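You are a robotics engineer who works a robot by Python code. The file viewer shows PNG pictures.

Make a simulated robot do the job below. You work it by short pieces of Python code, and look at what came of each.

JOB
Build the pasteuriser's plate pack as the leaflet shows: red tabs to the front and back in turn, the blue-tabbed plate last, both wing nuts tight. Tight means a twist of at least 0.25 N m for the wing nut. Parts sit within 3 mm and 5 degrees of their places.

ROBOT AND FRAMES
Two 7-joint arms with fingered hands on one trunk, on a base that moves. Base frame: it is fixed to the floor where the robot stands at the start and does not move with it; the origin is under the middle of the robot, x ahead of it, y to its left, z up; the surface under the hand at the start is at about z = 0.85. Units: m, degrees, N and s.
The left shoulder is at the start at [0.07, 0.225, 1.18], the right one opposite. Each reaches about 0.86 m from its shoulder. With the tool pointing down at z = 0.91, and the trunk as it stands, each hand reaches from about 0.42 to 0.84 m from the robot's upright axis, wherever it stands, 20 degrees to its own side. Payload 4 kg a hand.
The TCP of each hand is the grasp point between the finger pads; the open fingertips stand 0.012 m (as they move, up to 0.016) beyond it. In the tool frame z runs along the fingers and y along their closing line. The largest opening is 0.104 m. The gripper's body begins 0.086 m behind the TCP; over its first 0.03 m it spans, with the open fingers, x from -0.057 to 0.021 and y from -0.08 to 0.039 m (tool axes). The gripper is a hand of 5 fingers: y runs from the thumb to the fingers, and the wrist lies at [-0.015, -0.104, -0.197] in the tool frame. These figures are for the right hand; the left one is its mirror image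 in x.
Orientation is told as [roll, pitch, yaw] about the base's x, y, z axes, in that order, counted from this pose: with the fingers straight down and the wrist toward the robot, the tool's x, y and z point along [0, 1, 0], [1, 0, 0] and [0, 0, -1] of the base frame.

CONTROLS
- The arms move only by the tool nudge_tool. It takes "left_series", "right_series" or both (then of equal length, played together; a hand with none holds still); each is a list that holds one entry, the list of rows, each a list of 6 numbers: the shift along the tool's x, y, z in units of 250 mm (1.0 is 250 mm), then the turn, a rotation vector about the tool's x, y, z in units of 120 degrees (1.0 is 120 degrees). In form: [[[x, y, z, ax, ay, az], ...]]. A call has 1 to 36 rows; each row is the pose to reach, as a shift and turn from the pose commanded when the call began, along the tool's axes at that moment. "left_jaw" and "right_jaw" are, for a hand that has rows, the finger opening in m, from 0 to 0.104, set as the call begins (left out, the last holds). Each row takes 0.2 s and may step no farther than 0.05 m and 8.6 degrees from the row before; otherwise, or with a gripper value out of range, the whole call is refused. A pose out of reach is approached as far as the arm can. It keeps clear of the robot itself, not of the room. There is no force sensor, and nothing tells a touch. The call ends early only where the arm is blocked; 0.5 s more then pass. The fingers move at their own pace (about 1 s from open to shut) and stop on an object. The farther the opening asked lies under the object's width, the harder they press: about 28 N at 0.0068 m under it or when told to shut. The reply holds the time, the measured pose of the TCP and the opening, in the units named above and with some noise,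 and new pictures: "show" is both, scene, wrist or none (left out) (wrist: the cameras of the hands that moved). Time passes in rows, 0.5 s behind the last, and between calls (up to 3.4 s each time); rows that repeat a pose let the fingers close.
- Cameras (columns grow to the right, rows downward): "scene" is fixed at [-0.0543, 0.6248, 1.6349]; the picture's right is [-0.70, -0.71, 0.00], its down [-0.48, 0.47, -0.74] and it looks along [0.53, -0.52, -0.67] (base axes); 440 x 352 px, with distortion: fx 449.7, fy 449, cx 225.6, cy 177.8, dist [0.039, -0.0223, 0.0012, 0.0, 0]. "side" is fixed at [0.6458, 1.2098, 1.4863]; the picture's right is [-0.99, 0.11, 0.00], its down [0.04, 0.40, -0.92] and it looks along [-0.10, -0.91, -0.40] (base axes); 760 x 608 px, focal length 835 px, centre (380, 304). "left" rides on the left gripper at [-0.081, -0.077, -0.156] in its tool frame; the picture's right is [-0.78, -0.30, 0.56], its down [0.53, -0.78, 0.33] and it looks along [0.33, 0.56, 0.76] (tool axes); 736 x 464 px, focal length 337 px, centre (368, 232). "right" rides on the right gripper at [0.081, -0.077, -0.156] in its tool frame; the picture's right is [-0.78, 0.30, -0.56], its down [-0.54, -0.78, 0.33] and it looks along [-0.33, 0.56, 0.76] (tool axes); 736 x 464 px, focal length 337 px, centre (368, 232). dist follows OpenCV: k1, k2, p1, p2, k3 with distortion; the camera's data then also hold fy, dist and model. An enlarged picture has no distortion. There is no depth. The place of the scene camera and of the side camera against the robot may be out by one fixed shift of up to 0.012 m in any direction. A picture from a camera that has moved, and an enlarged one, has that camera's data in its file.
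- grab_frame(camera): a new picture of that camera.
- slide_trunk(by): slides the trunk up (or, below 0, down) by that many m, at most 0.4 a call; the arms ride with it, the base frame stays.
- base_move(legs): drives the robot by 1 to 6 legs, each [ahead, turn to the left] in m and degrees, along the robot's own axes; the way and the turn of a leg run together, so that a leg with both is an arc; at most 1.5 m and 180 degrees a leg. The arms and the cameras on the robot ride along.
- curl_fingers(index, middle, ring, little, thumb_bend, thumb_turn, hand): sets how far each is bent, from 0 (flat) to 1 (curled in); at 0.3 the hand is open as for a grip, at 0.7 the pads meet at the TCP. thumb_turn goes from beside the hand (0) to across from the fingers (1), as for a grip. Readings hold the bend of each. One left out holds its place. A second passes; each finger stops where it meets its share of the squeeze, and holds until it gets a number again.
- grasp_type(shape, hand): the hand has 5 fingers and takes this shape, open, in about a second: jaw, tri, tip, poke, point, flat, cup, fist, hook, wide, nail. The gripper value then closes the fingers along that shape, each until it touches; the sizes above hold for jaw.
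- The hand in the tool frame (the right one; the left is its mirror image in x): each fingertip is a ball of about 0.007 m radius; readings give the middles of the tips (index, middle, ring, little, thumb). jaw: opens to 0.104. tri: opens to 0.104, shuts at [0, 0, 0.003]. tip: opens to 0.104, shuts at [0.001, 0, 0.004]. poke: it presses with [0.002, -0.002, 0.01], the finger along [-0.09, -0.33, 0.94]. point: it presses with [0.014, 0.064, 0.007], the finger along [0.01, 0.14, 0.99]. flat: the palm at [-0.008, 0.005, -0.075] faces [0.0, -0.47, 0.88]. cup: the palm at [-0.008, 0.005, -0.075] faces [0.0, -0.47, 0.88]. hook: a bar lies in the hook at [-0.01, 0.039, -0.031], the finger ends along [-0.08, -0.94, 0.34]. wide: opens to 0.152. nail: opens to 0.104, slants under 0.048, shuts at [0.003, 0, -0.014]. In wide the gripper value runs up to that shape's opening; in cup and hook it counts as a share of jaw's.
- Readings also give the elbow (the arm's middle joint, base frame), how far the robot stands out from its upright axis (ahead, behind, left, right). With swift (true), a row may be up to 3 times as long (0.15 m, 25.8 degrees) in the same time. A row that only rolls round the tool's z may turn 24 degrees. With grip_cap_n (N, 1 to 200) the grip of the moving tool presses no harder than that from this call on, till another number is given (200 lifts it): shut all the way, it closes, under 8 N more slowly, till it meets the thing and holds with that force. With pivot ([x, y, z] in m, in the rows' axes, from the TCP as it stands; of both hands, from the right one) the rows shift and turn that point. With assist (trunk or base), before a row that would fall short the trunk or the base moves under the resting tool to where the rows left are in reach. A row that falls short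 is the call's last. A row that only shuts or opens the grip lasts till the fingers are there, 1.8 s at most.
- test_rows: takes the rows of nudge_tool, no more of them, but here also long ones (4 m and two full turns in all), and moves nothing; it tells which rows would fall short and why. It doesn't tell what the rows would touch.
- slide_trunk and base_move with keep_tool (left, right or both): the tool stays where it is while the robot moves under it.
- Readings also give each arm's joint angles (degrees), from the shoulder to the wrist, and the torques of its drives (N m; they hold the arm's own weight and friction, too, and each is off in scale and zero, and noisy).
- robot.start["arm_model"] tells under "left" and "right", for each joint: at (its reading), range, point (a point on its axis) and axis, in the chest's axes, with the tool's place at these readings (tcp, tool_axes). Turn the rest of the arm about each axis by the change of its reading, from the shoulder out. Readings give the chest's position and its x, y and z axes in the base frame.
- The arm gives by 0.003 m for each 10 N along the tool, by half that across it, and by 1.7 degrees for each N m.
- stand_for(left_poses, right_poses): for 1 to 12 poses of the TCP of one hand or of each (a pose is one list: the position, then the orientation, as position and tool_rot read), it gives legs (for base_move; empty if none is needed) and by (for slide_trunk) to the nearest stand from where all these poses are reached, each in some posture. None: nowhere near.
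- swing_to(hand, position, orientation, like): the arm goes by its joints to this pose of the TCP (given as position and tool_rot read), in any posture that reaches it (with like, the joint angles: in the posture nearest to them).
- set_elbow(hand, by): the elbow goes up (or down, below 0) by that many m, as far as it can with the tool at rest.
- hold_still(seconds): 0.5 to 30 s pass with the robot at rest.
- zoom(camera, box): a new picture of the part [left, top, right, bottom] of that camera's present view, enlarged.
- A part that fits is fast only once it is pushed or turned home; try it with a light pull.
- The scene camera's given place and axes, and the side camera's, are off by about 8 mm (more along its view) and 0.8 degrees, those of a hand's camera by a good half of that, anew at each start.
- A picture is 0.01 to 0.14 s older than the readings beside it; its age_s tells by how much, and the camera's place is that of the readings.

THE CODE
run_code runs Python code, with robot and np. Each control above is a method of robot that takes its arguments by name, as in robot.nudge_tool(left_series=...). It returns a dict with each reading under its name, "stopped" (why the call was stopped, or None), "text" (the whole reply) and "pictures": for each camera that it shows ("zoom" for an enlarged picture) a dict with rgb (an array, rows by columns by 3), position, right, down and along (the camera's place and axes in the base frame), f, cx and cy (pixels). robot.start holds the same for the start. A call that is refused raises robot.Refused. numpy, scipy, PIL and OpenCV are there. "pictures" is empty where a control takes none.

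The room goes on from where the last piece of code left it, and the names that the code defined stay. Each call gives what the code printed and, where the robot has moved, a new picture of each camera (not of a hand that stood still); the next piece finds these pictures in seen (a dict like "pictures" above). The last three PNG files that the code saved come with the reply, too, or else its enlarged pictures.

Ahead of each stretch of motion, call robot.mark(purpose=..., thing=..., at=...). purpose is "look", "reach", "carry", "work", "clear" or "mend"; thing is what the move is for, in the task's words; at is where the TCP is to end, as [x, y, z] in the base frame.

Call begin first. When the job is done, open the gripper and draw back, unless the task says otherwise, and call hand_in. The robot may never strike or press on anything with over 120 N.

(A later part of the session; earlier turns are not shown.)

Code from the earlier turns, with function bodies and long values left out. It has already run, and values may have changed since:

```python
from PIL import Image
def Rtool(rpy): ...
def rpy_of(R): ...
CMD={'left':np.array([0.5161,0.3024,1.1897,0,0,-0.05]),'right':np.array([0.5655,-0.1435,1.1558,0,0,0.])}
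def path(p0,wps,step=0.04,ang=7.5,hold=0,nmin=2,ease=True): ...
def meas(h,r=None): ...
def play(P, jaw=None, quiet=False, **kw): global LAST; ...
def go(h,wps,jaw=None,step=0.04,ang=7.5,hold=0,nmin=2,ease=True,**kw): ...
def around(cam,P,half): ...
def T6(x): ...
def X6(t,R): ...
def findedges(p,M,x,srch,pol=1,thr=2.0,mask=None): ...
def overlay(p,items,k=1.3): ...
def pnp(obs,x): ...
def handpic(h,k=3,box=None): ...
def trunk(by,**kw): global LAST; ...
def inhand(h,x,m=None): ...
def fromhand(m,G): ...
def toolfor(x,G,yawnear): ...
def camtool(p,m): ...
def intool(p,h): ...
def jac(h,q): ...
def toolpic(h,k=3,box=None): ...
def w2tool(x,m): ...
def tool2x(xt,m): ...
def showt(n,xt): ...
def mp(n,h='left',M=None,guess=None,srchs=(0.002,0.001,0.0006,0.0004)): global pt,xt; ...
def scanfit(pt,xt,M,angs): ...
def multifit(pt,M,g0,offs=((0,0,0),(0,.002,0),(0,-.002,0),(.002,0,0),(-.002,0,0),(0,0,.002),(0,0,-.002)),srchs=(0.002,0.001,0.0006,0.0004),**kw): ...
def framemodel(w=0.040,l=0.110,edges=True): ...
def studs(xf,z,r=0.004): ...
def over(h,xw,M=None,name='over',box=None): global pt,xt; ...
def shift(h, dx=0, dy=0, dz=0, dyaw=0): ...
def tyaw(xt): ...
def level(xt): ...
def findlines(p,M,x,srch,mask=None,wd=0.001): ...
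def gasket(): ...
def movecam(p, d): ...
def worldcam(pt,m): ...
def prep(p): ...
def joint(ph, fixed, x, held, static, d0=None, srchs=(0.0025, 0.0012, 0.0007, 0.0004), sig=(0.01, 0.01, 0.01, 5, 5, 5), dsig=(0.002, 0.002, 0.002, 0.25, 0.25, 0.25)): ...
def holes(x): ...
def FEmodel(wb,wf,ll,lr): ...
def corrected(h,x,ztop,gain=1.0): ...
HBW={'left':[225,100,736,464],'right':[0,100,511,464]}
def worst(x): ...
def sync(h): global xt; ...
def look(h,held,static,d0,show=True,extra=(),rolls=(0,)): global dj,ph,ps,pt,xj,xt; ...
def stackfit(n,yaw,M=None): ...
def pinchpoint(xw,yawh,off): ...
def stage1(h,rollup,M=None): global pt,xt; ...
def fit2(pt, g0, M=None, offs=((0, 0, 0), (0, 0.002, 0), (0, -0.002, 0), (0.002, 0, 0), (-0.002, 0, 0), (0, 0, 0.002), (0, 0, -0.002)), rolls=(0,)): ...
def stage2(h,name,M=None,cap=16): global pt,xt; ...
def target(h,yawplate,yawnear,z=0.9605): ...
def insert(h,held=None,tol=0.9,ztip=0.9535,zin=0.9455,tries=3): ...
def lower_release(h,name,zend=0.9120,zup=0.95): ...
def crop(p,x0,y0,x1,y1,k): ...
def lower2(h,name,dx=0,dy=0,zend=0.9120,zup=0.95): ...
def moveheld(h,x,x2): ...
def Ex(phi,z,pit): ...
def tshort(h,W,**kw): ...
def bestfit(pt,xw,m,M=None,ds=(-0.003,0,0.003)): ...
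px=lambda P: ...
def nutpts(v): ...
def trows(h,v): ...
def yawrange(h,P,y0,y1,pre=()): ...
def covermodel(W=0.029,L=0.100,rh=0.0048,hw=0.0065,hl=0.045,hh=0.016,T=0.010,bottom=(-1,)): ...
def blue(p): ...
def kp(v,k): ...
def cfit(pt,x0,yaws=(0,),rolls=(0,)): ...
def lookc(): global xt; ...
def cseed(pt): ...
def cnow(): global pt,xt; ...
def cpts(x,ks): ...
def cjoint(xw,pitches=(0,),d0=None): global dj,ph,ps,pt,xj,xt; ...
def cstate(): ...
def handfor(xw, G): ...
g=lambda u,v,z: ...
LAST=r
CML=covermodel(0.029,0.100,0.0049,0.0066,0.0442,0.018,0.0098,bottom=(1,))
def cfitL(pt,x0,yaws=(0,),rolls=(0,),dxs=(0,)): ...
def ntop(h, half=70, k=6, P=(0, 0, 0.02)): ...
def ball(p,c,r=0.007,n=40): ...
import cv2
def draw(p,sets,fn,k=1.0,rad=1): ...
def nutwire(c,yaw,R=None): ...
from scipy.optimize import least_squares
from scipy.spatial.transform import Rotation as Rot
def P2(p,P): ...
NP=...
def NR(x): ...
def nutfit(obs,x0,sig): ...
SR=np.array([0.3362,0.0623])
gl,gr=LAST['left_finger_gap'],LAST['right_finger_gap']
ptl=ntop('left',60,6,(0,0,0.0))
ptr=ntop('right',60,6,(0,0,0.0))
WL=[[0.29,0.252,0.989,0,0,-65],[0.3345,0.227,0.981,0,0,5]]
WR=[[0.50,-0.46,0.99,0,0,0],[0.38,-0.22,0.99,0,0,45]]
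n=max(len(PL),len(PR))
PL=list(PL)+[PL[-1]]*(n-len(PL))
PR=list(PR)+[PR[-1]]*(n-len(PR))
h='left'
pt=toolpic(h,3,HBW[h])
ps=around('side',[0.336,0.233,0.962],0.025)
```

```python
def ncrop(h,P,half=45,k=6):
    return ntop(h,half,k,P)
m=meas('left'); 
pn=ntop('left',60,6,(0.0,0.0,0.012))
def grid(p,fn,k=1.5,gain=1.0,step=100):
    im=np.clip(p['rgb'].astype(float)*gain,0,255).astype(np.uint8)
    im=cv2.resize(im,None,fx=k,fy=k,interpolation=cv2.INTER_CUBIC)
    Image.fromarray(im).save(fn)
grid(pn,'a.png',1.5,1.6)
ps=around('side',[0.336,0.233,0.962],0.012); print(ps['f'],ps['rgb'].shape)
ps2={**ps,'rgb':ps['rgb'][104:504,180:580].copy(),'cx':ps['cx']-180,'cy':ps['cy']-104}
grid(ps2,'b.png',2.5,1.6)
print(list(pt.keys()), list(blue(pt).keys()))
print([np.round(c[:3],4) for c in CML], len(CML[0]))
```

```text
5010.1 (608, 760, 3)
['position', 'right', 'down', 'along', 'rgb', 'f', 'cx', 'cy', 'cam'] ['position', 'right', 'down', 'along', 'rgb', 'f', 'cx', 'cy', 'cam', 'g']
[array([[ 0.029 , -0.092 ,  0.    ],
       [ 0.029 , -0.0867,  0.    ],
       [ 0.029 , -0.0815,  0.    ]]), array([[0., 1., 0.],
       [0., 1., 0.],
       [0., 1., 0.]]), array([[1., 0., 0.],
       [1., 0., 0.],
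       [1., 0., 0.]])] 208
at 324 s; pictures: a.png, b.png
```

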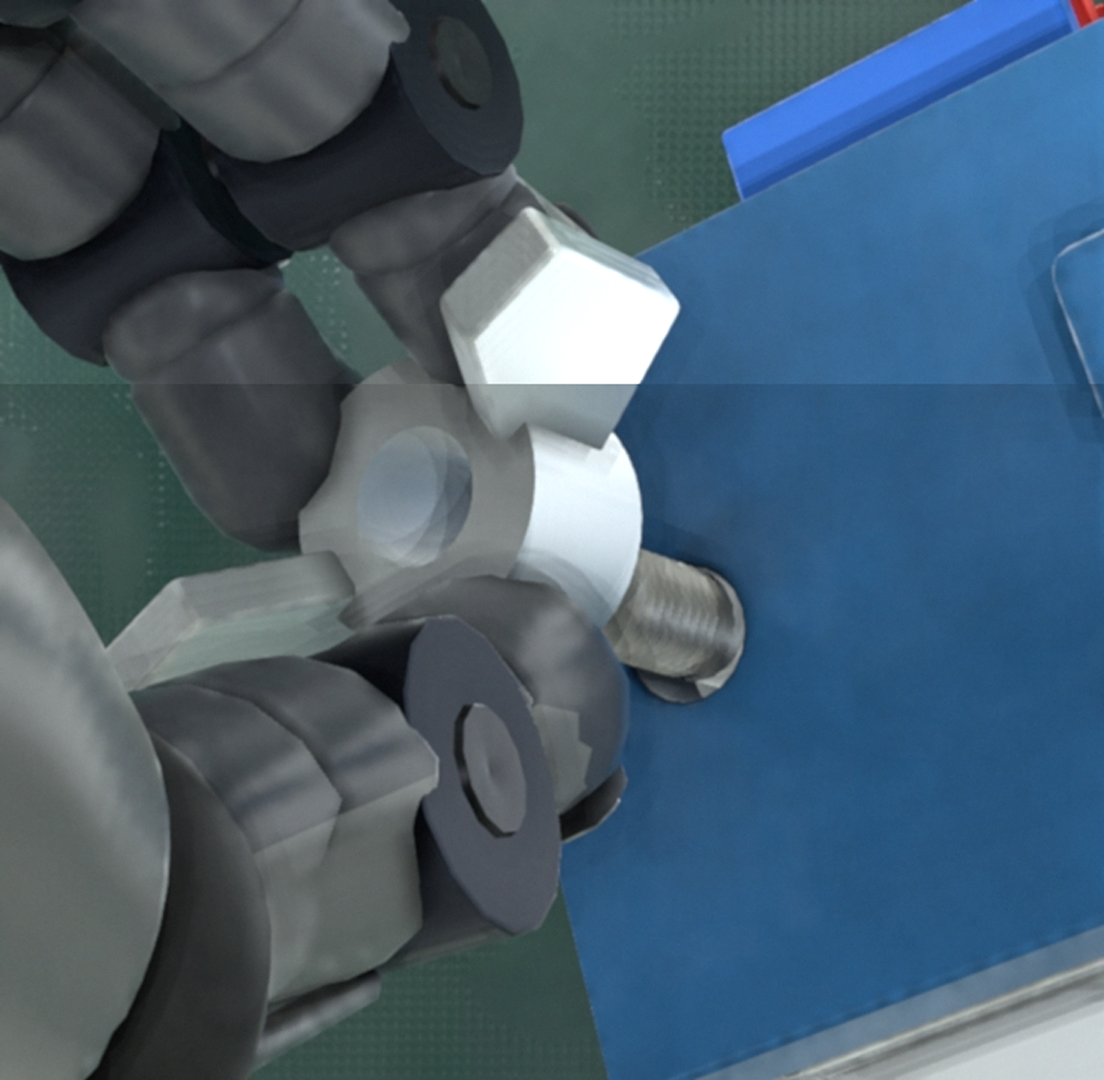

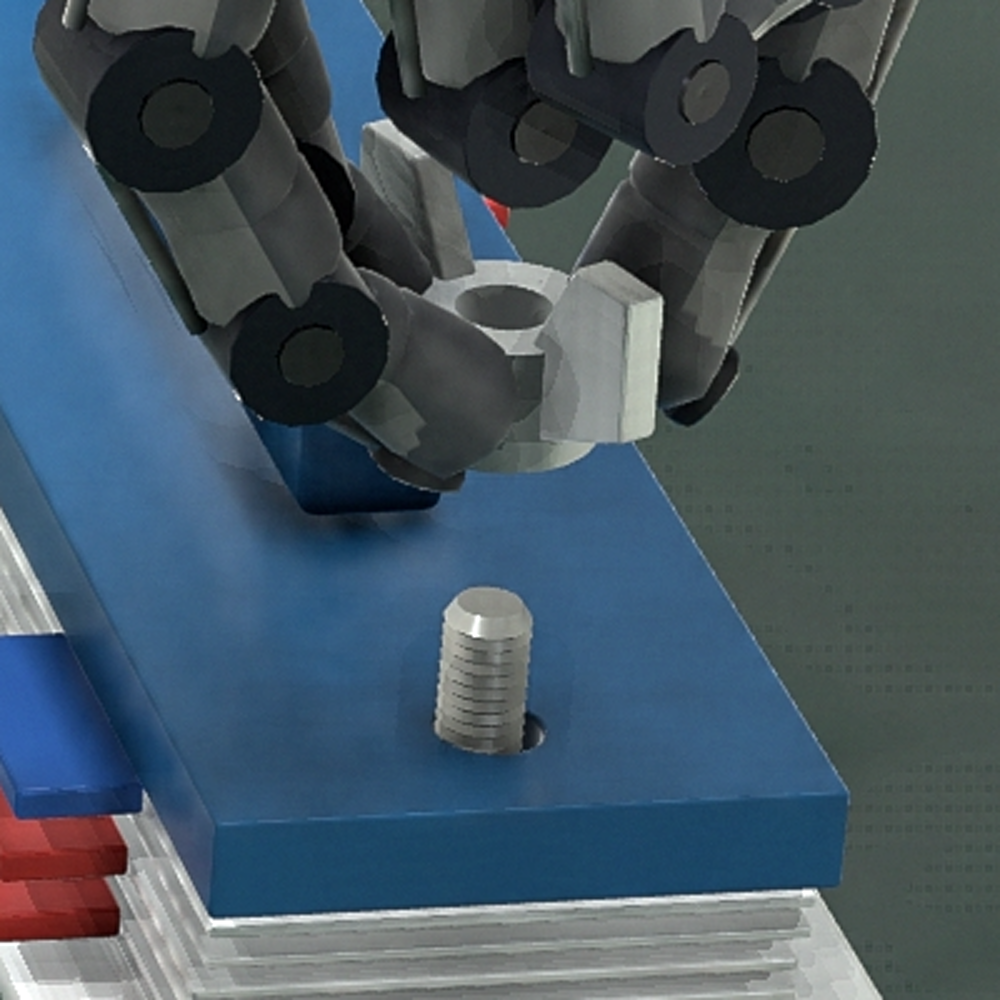

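```python
def campose(p,R,t):  # camera given in frame A -> frame B with X_B=R X_A+t
    q=dict(p); q['position']=R@np.array(p['position'])+t
    for k_ in ('right','down','along'): q[k_]=R@np.array(p[k_])
    return q
def MR(x): return Rot.from_euler('xyz',x[3:6],degrees=True).as_matrix()
def edgefit(p,segs,x0,sig,srchs=(14,8,4,3),feat='g',show=None):
    # segs: list of (a,b,n,out) in the object's frame; p in the same frame as x0
    from scipy.ndimage import map_coordinates, gaussian_filter
    g=gaussian_filter(p[feat].astype(float),0.8)
    P=np.vstack([np.linspace(a,b,n) for a,b,n,o in segs]); T=np.vstack([np.tile((np.array(b)-a)/np.linalg.norm(np.array(b)-a),(n,1)) for a,b,n,o in segs]); O=np.vstack([np.tile(o,(n,1)) for a,b,n,o in segs])
    x=np.array(x0,float)
    for s in srchs:
        R=MR(x); uv=P2(p,P@R.T+x[:3]); t=P2(p,(P+1e-3*T)@R.T+x[:3])-uv; t/=np.linalg.norm(t,axis=1)[:,None]
        n=np.c_[t[:,1],-t[:,0]]; o=P2(p,(P+1e-3*O)@R.T+x[:3])-uv; n*=np.sign((n*o).sum(1))[:,None]
        ss=np.arange(-s,s+0.01,0.25); Q=uv[:,None,:]+ss[None,:,None]*n[:,None,:]
        v=map_coordinates(g,[Q[...,1],Q[...,0]],order=1,cval=np.nan); d=-np.gradient(v,0.25,axis=1)
        ok=np.isfinite(d).all(1); d=np.nan_to_num(d); i=d.argmax(1); ok&=(d.max(1)>2.0)&(i>0)&(i<len(ss)-1)
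        E_=Q[np.arange(len(P)),i]
        f=lambda y: np.r_[((P2(p,P[ok]@MR(y).T+y[:3])-E_[ok])*n[ok]).sum(1),(y-x0)/np.array(sig)]
        sol=least_squares(f,x,loss='soft_l1',f_scale=0.5,x_scale=[1e-3]*3+[1]*3); x=sol.x
    res=sol.fun[:-6]
    if show: draw(p,[(P@MR(x).T+x[:3],(255,255,0))],show)
    return x,int((abs(res)<1).sum()),float(np.median(abs(res)))
a_,b_,t_=0.029,0.100,-0.0098
SEGSIDE=[([a_,0.09,t_],[a_,0.098,t_],2,[0,0,-1]),([-0.027,b_,t_],[0.027,b_,t_],20,[0,0,-1]),([-a_,0.05,0],[-a_,0.098,0],20,[-1,0,0]),([a_,-0.095,t_],[a_,0.03,t_],25,[0,0,-1]),([a_,b_,-0.008],[a_,b_,-0.002],0+2,[0,1,0])][1:4]+[([-a_,b_,-0.008],[-a_,b_,-0.002],6,[-1,0,0]),([0.005,-b_,0],[0.027,-b_,0],8,[0,-1,0])]
psw=blue(around('side',[0.336,0.19,0.94],0.03))
XC,n_,e_=edgefit(psw,SEGSIDE,np.array([0.3354,0.1476,0.9374,0,0,0]),[0.002,0.0005,0.002,0.05,0.2,1],show='b.png'); print(np.round(XC,4),n_,e_)
SEGH=[([a_,-0.098,0],[a_,0.098,0],60,[1,0,0]),([-a_,-0.098,t_],[-a_,0.098,t_],60,[0,0,-1]),([-0.027,b_,0],[0.027,b_,0],24,[0,1,0]),([-0.027,-b_,0],[0.027,-b_,0],24,[0,-1,0])]
def tie(h,segs,show=None,d0=(0,0,0)):
    m=meas(h); Rm=Rtool(m[3:])
    p=blue(toolpic(h,3,HBW[h])); pw=campose(p,Rm,m[:3]+np.array(d0))
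    x,n_,e_=edgefit(pw,segs,XC.copy(),[0.004,0.004,0.004,0.5,0.5,0.5],srchs=(30,14,8,4,3),show=show)
    Rc=MR(XC)@MR(x).T; R=Rc@Rm; t=Rc@(m[:3]+np.array(d0)-x[:3])+XC[:3]
    print('tie',n_,round(e_,2),'tcp off mm',np.round((t-m[:3])*1000,1),'rot',np.round(Rot.from_matrix(Rc).as_rotvec(degrees=True),2))
    return R,t
Rh,th=tie('left',SEGH,'a.png',(-0.001,0.003,0))
```

```text
[ 0.3381  0.1552  0.9426 -0.201   0.2012  0.3207] 62 0.4869792825582485
tie 95 0.31 tcp off mm [5.6 6.2 3.5] rot [-0.19  3.19  0.23]
at 324 s; pictures: b.png, a.png
```

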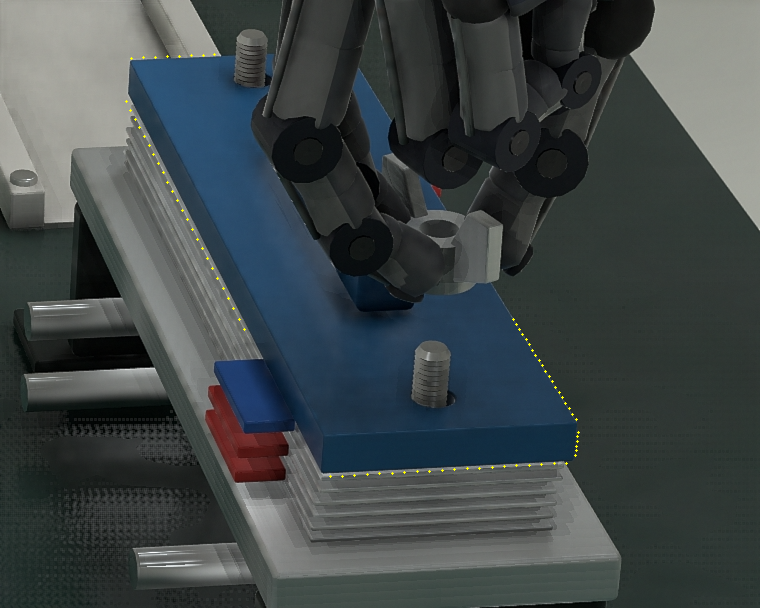

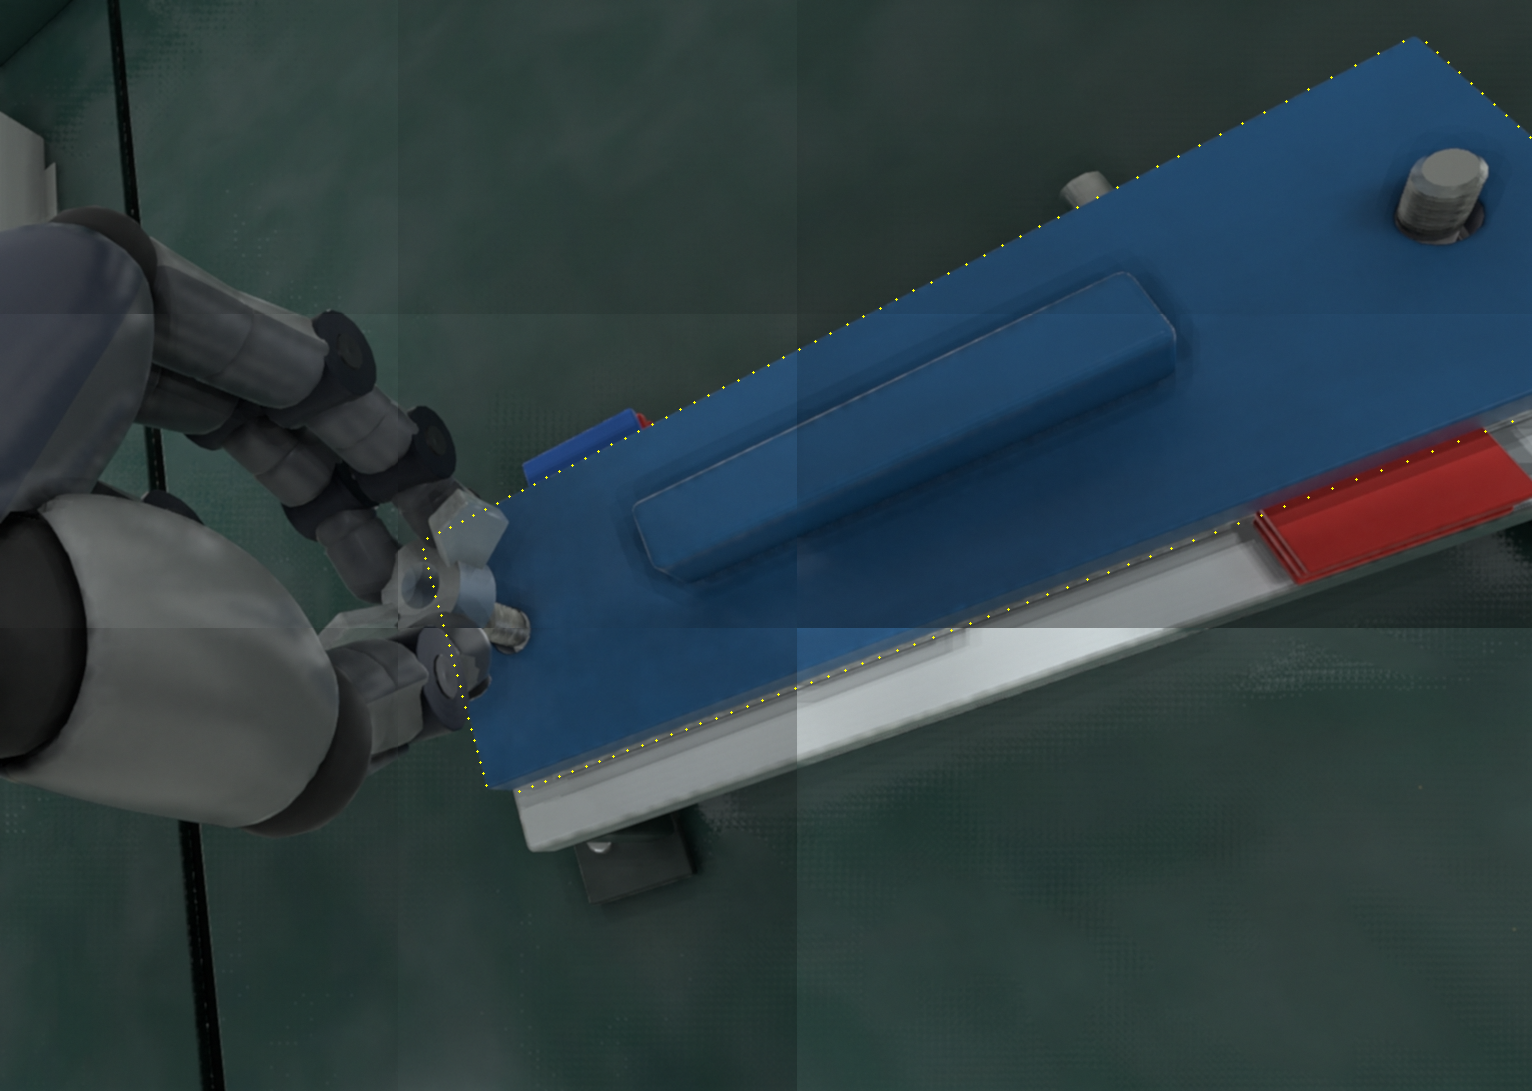

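```python
ST={'left':np.array([0.3362,0.2329]),'right':np.array([0.3362,0.0623])}; ZT=0.951; ZC=0.9374
def bundle(h,m,handnut,sidenut,handpts,sidepts,handlines,xn0,d0=(0,0,0),stud=None):
    # handnut/sidenut: (pic,k,picks); handpts/sidepts: list of (pic,k,kind,P,uv); handlines: (pic,k,kind,A,B,uv)
    Rm=Rtool(m[3:])
    def W(kind,P,c):
        if kind=='w': return np.array(P,float)
        return MR([0,0,0,0,0,c[2]])@np.array(P,float)+[0.3354+c[0],0.1476+c[1],ZC+c[3]]
    def un(k,uv): return (np.array(uv,float)+0.5)/k-0.5
    def f(z):
        xn=z[:6]; d=z[6:9]; w=z[9:12]; c=z[12:16]; s=z[16:19]; out=[]
        R=Rot.from_rotvec(w,degrees=True).as_matrix()@Rm; t=m[:3]+d
        H=lambda p,P: P2(p,(np.array(P)-t)@R)[0]
        S=lambda p,P: P2(p,np.array(P)+s)[0]
        for (p,k,pk),F,wt in ((handnut,H,0.6),(sidenut,S,1.2)):
            if p is None: continue
            for n,uv in pk.items(): out+=list((F(p,NR(xn)@np.array(NP[n])+xn[:3])-un(k,uv))*wt)
        for p,k,kind,P,uv in handpts: out+=list((H(p,W(kind,P,c))-un(k,uv))*0.7)
        for p,k,kind,P,uv in sidepts: out+=list((S(p,W(kind,P,c))-un(k,uv))*1.2)
        for p,k,kind,A,B,uv in handlines:
            a=H(p,W(kind,A,c)); b=H(p,W(kind,B,c)); e=(b-a)/np.linalg.norm(b-a); q=un(k,uv)-a; out.append((e[0]*q[1]-e[1]*q[0])*0.8)
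        return np.r_[out,(d-d0)/0.003,w/0.3,c/[0.0007,0.0007,0.4,0.0007],s/0.002]
    z0=np.r_[xn0,d0,np.zeros(10)]
    sol=least_squares(f,z0,x_scale=[1e-3]*3+[1]*3+[1e-3]*3+[1]*3+[1e-3,1e-3,1,1e-3]+[1e-3]*3); z=sol.x
    sd=np.sqrt(np.diag(np.linalg.inv(sol.jac.T@sol.jac)))
    st=ST[stud or h]
    R=Rot.from_rotvec(z[9:12],degrees=True).as_matrix()@Rm; t=m[:3]+z[6:9]
    ax=NR(z[:6])[:,2]
    print('nut bottom - stud tip mm',np.round((z[:3]-[*st,ZT])*1000,2),'sd',np.round(sd[:3]*1000,2),'axis tilt x,y deg',np.round(np.degrees(ax[:2]),1),'yaw',round(z[5],1))
    print(' cam d',np.round(z[6:9]*1000,1),'w',np.round(z[9:12],2),'cover',np.round(z[12:16]*[1000,1000,1,1000],2),'side',np.round(z[16:]*1000,1))
    print(' nut in tool mm',np.round((z[:3]-t)@R*1000,1),'rms',np.round(np.sqrt(np.mean(sol.fun**2)),2),'max',np.round(abs(sol.fun).max(),1))
    return z,sol.fun
hn=(pn,1.5,{'o--':(530,207),'o-+':(556,248),'i--':(440,303),'i-+':(470,338),'b-+':(680,308),'i+-':(175,579),'i++':(195,618),'c':(415,496)})
sn=(ps2,2.5,{'o++':(662,294),'o+-':(630,305),'i++':(608,260),'i+-':(575,271),'b++':(653,434),'b+-':(621,442),'o-+':(388,120),'o--':(362,127),'c':(504,306)})
SLt=[*ST['left'],ZT]; SRt=[*ST['right'],ZT]
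hp=[(pn,1.5,'c',[0,0.0853,0],(688,634)),(pt,1,'c',[0.029,-0.1,0],(1414,36)),(pt,1,'c',[-0.029,0.1,0],(487,787)),(pt,1,'w',SRt,(1450,167))]
sp=[(ps2,2.5,'w',SLt,(488,603)),(ps2,2.5,'c',[0.029,0.1,0],(215,822)),(ps2,2.5,'c',[-0.029,0.1,0],(849,792)),(ps2,2.5,'c',[0.029,0.1,-0.0098],(210,918)),(ps2,2.5,'c',[-0.029,0.1,-0.0098],(840,886)),(ps2,2.5,'c',[0,0.0853,0],(490,732))]
hl=[(pn,1.5,'w',SLt,[*ST['left'],ZC],(627,602)),(pn,1.5,'w',SLt,[*ST['left'],ZC],(701,624))]+[(pn,1.5,'c',[0.029,0,0],[0.029,0.1,0],uv) for uv in ((640,258),(1104,14))]+[(pn,1.5,'c',[-0.029,0.1,0],[0.029,0.1,0],uv) for uv in ((562,880),(608,1078))]
zb,fun=bundle('left',m,hn,sn,hp,sp,hl,np.array([0.336,0.233,0.966,0,0,113]),d0=(0,0.002,0)); print(np.round(fun,1))
```

```text
nut bottom - stud tip mm [-1.05 -4.75 15.3 ] sd [0.23 0.29 0.26] axis tilt x,y deg [1.9 0.7] yaw 110.8
 cam d [-0.6 -1.6  0.5] w [ 0.38 -0.1   0.07] cover [-0.37  0.01  0.    0.6 ] side [0.3 0.2 0.7]
 nut in tool mm [ 2.3  1.7 13.4] rms 0.87 max 2.8
[-1.4  0.   0.1 -0.2  0.7 -2.8  0.1 -0.2 -0.1  0.5 -1.1 -0.1  0.6  1.9  1.1  0.4 -0.5  0.3 -1.1 -0.4  0.5  0.2  0.4 -0.5 -0.  -1.  -0.6 -0.2  2.5 -0.5 -0.7
  0.5 -0.3  2.1 -2.  -0.2 -0.2  0.2  0.5  0.7  0.1  0.1 -0.4 -0.3  0.7  0.7  0.3 -0.4 -0.5  0.7  0.   0.4 -0.5 -1.6  0.2 -0.5 -1.8  1.8 -0.4 -1.3 -0.2 -1.2
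  0.2  1.3 -0.3  0.2 -0.5  0.   0.   0.9  0.1  0.1  0.3]
at 324 s; pictures: none, as the robot has not moved
```

```python
def rigid(p,c,dR,dt):
    # turn the tool pose p by dR about the point c, then shift by dt
    R=dR@Rtool(p[3:]); t=dR@(p[:3]-c)+c+np.array(dt)
    rpy=np.array(rpy_of(R),float); rpy[2]+=360*np.round((p[5]-rpy[2])/360)
    return np.r_[t,rpy]
NT={'left':np.array([-0.0005,0.002,0.0134])}
def nutc(h,p=None):
    p=CMD[h] if p is None else p
    return p[:3]+Rtool(p[3:])@NT[h]
dR=Rot.from_rotvec([0.5,-1.4,0],degrees=True).as_matrix()
p=rigid(CMD['left'],nutc('left'),dR,[0.00105,0.00475,-0.0130]); print(np.round(p,4))
mid=p.copy(); mid[2]+=0.006
r=go('left',[mid,p],step=0.004)
def nutlook(h,half=0.012):
    global pn,ps2,m
    m=meas(h); pn=ntop(h,60,6,(0.0,0.0,0.012)); grid(pn,'a.png',1.5,1.6)
    ps=around('side',[*ST[h],0.955],half)
    ps2={**ps,'rgb':ps['rgb'][104:504,180:580].copy(),'cx':ps['cx']-180,'cy':ps['cy']-104}
    grid(ps2,'b.png',2.5,1.6)
nutlook('left')
```

```text
[ 0.3352  0.2316  0.9679  0.3762 -1.4382  4.9953]
left t 325.6 at [ 0.3356  0.2325  0.9661  0.1    -1.2     5.    ] err mm [ 0.4  0.9 -1.8] deg [-0.3  0.2  0. ] gap 0.0109 stopped None
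   tips [-0.0088, 0.0124, 0.0023] [0.0086, 0.0105, 0.0028] [0.0002, -0.0126, 0.0035] q [56.9, 68.2, -109.9, 141.8, 0.5, -75.6, 100.9] chest z 1.3541
   tau [6.04, 2.72, 3.21, 4.01, -0.94, -0.18, -0.02]
at 326 s; pictures: scene, left, side, a.png, b.png
```

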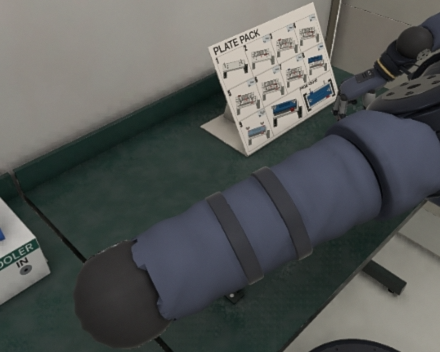

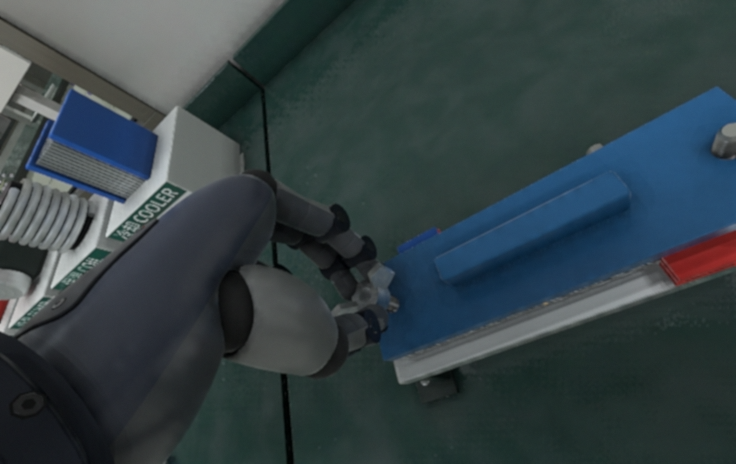

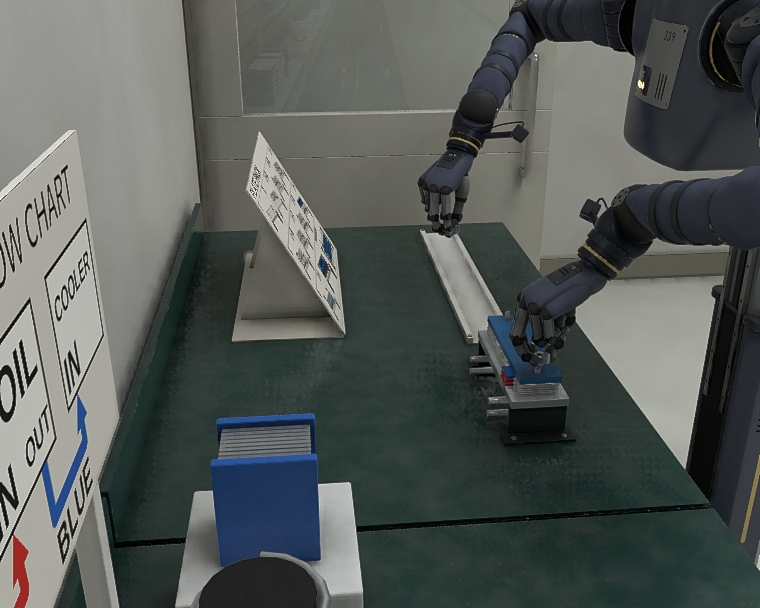

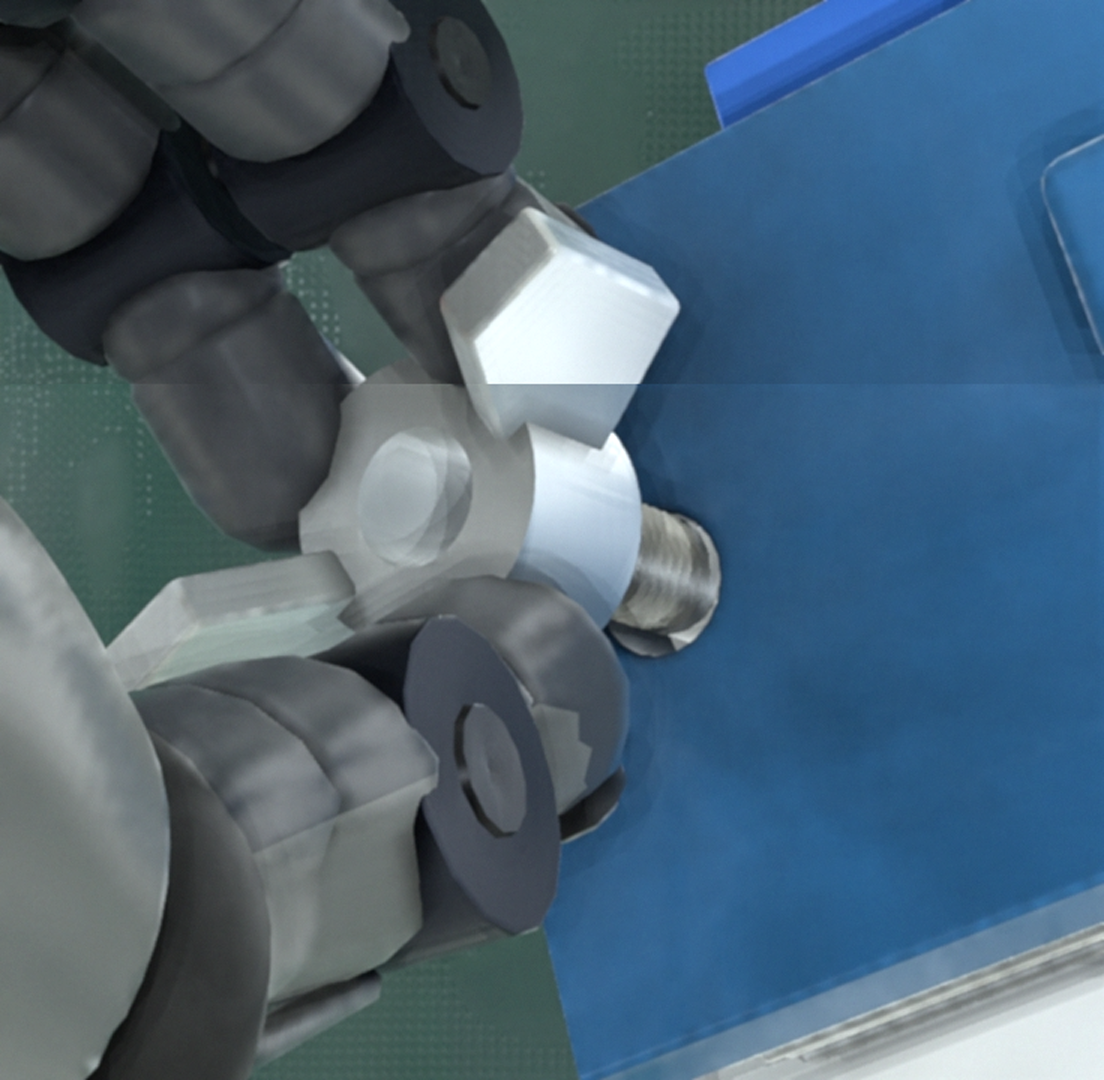

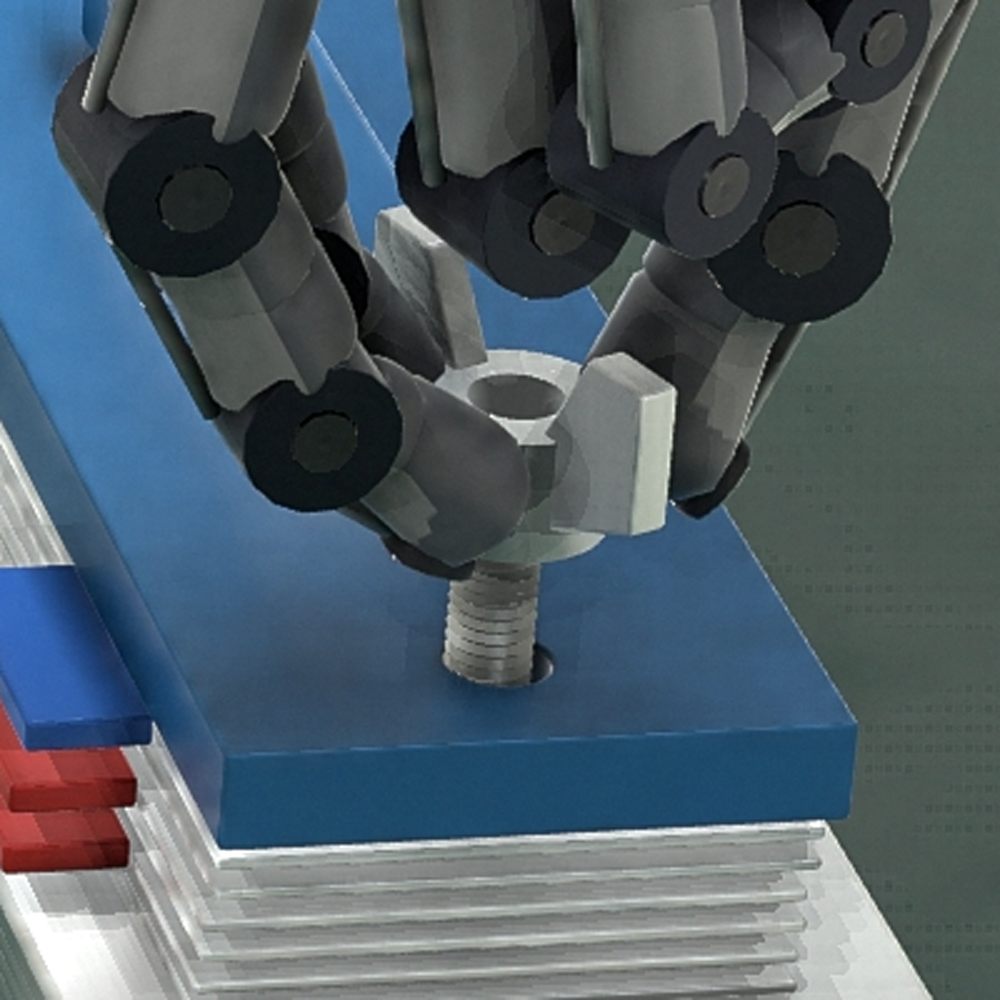

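```python
hn=(pn,1.5,hn[2])
sn=(ps2,2.5,{'o++':(676,387),'o+-':(642,396),'i++':(625,352),'i+-':(591,362),'b++':(665,526),'b+-':(632,535),'o-+':(406,205),'o--':(379,212),'c':(515,396)})
hp=[(pn,1.5,'c',[0,0.0853,0],(662,585))]
sp=[(ps2,2.5,'w',SLt,(488+8.5,603-67.5)),(ps2,2.5,'c',[0.029,0.1,0],(227,756)),(ps2,2.5,'c',[-0.029,0.1,0],(858,722)),(ps2,2.5,'c',[0.029,0.1,-0.0098],(220,850)),(ps2,2.5,'c',[-0.029,0.1,-0.0098],(850,817)),(ps2,2.5,'c',[0,0.0853,0],(498,665))]
hl=[(pn,1.5,'w',SLt,[*ST['left'],ZC],(629,562)),(pn,1.5,'w',SLt,[*ST['left'],ZC],(679,576))]+[(pn,1.5,'c',[0.029,0,0],[0.029,0.1,0],uv) for uv in ((577,207),(968,0))]+[(pn,1.5,'c',[-0.029,0.1,0],[0.029,0.1,0],uv) for uv in ((545,932),(578,1078))]
zb,fun=bundle('left',m,hn,sn,hp,sp,hl,np.array([0.336,0.233,0.953,0,0,111]),d0=(-0.0006,-0.0016,0.0005)); print(np.round(fun,1))
```

```text
nut bottom - stud tip mm [-0.64  0.47  2.33] sd [0.3  0.4  0.29] axis tilt x,y deg [0.6 0.7] yaw 110.6
 cam d [-1.8 -1.4  0.2] w [ 0.05 -0.12  0.34] cover [-0.24 -0.19  0.14  0.54] side [ 0.1 -0.2  0.4]
 nut in tool mm [ 2.1  1.7 13. ] rms 0.83 max 2.6
[-1.2  0.2  0.4  0.1  0.7 -2.6  0.2  0.1  0.1  0.3 -1.5 -0.1  0.3  2.   0.9  0.2 -0.2  0.4  0.2  0.4 -0.5  0.1 -0.1 -0.4 -0.5 -0.8 -0.6 -0.8  1.7 -0.3 -1.1
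  0.4  0.6  1.3 -2.6 -0.8  0.1 -0.2 -0.1 -0.   0.5  0.5 -0.2  0.8 -0.2  0.7  0.3 -2.   1.  -1.1 -0.   1.1 -0.8 -1.  -0.4  0.1 -0.1  0.2 -0.4  1.1 -0.3 -0.3
  0.3  0.8  0.  -0.1  0.2]
at 326 s; pictures: none, as the robot has not moved
```

```python
p=CMD['left'].copy(); p[:3]+=[0.0007,-0.0005,-0.0058]
mid=p.copy(); mid[2]+=0.004
r=go('left',[mid,p],step=0.002)
nutlook('left')
```

```text
left t 327.0 at [ 0.3352  0.2314  0.9607  0.1    -1.2     5.    ] err mm [-0.7  0.3 -1.4] deg [-0.3  0.2  0. ] gap 0.0083 stopped None
   tips [-0.0077, 0.012, 0.0031] [0.0086, 0.0105, 0.0028] [-0.0007, -0.0118, 0.0032] q [56.3, 67.7, -110.0, 140.8, -0.1, -75.2, 101.3] chest z 1.3541
   tau [5.98, 2.53, 3.38, 3.42, -0.86, -0.33, 0.02]
at 327 s; pictures: scene, left, side, a.png, b.png
```

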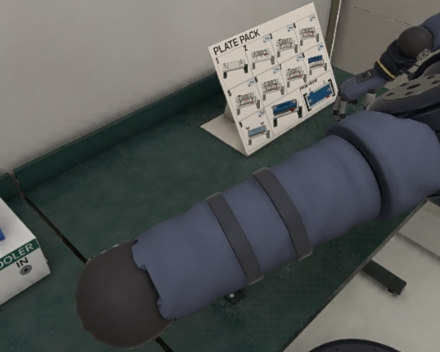

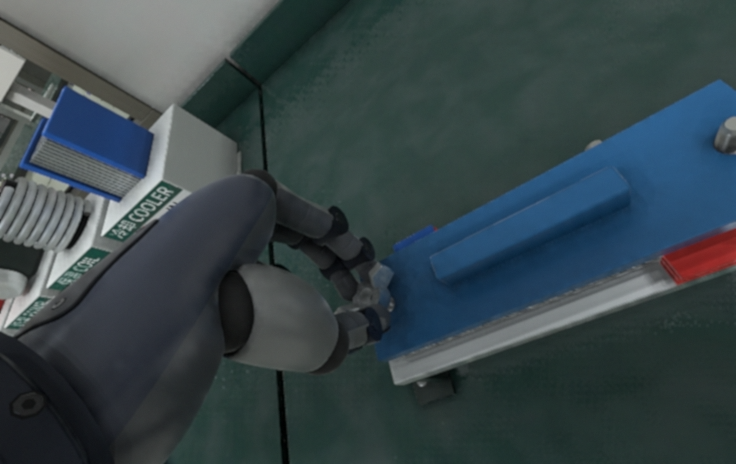

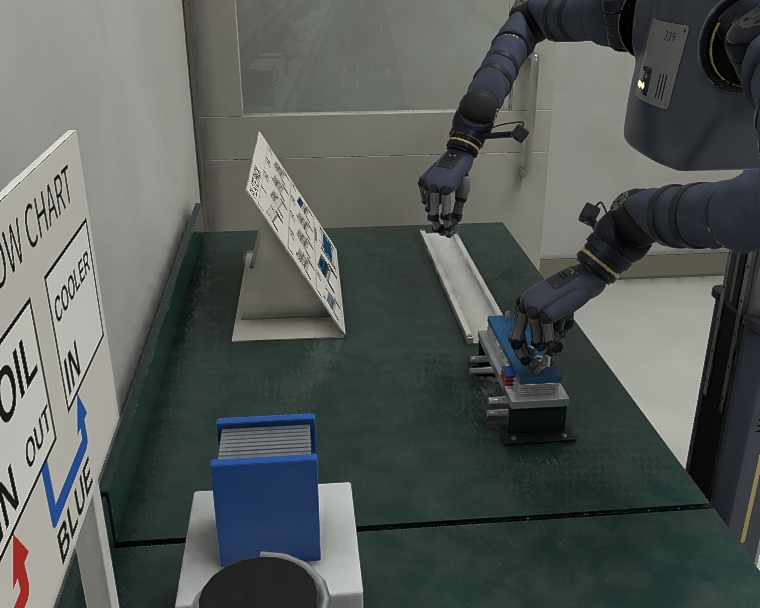

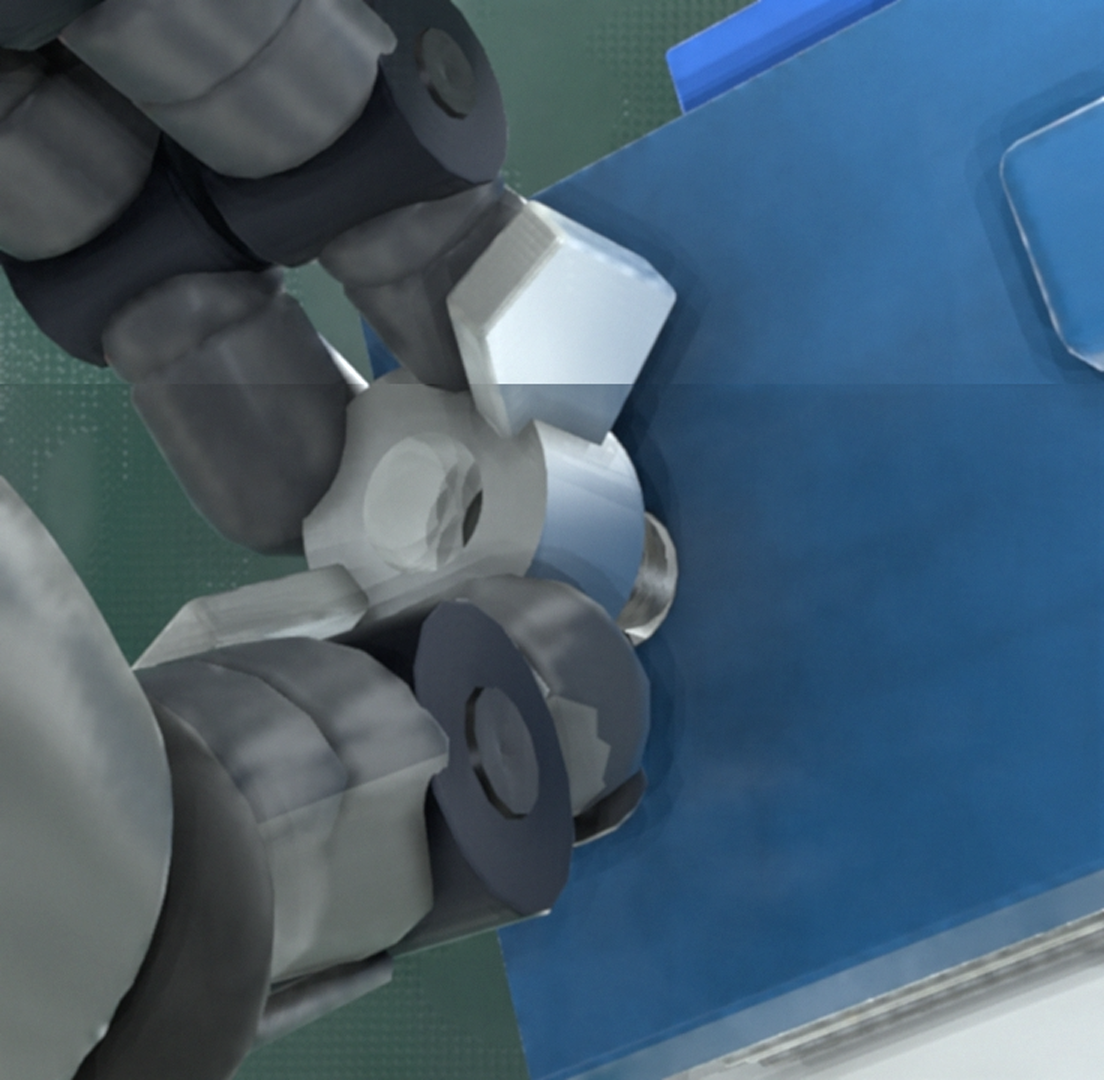

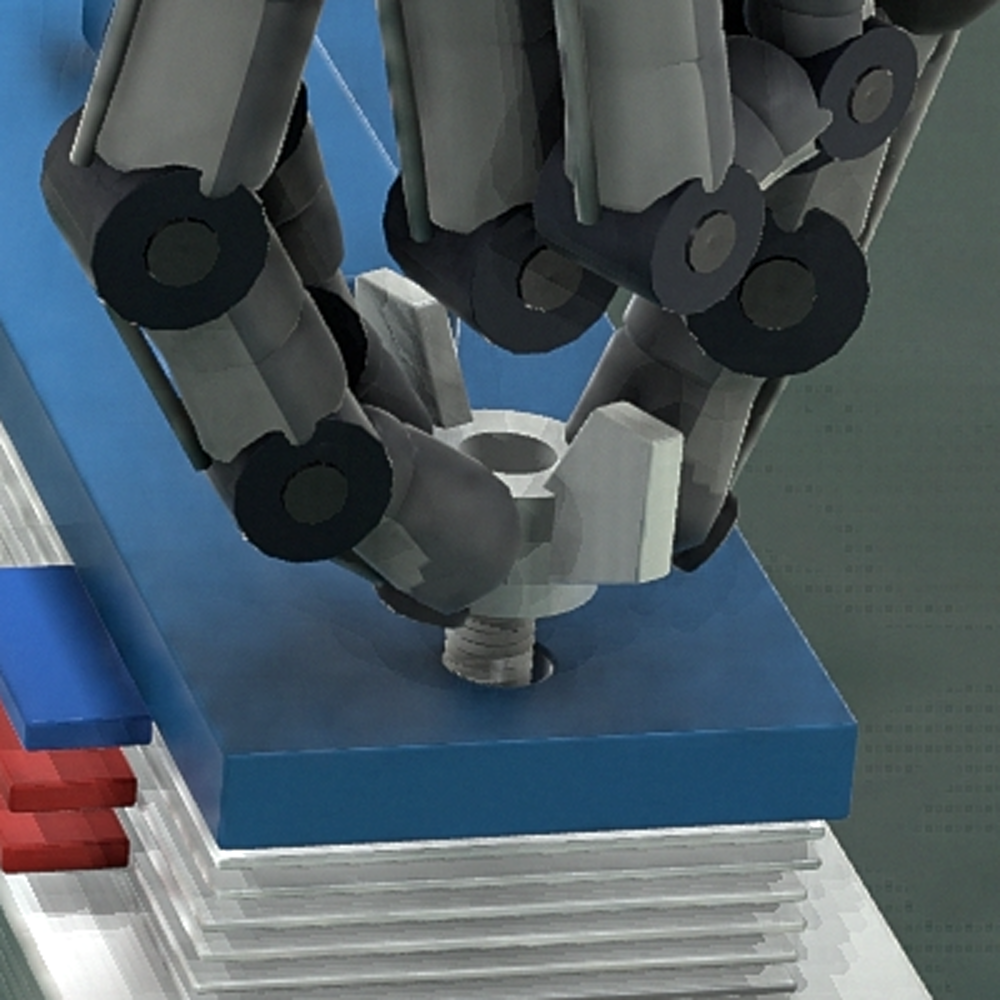

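```python
p=CMD['left'].copy(); p[2]-=0.0025
r=go('left',[p],step=0.0015)
nutlook('left')
```

```text
left t 327.9 at [ 0.3353  0.2315  0.9582  0.1    -1.2     5.    ] err mm [-0.6  0.4 -1.4] deg [-0.3  0.2  0. ] gap 0.0083 stopped None
   tips [-0.0077, 0.012, 0.0031] [0.0086, 0.0105, 0.0028] [-0.0005, -0.0121, 0.0033] q [55.9, 67.4, -110.1, 140.5, -0.5, -75.3, 101.6] chest z 1.3541
   tau [6.25, 2.67, 2.98, 4.1, -0.95, -0.2, 0.02]
at 328 s; pictures: scene, side, a.png, b.png
```

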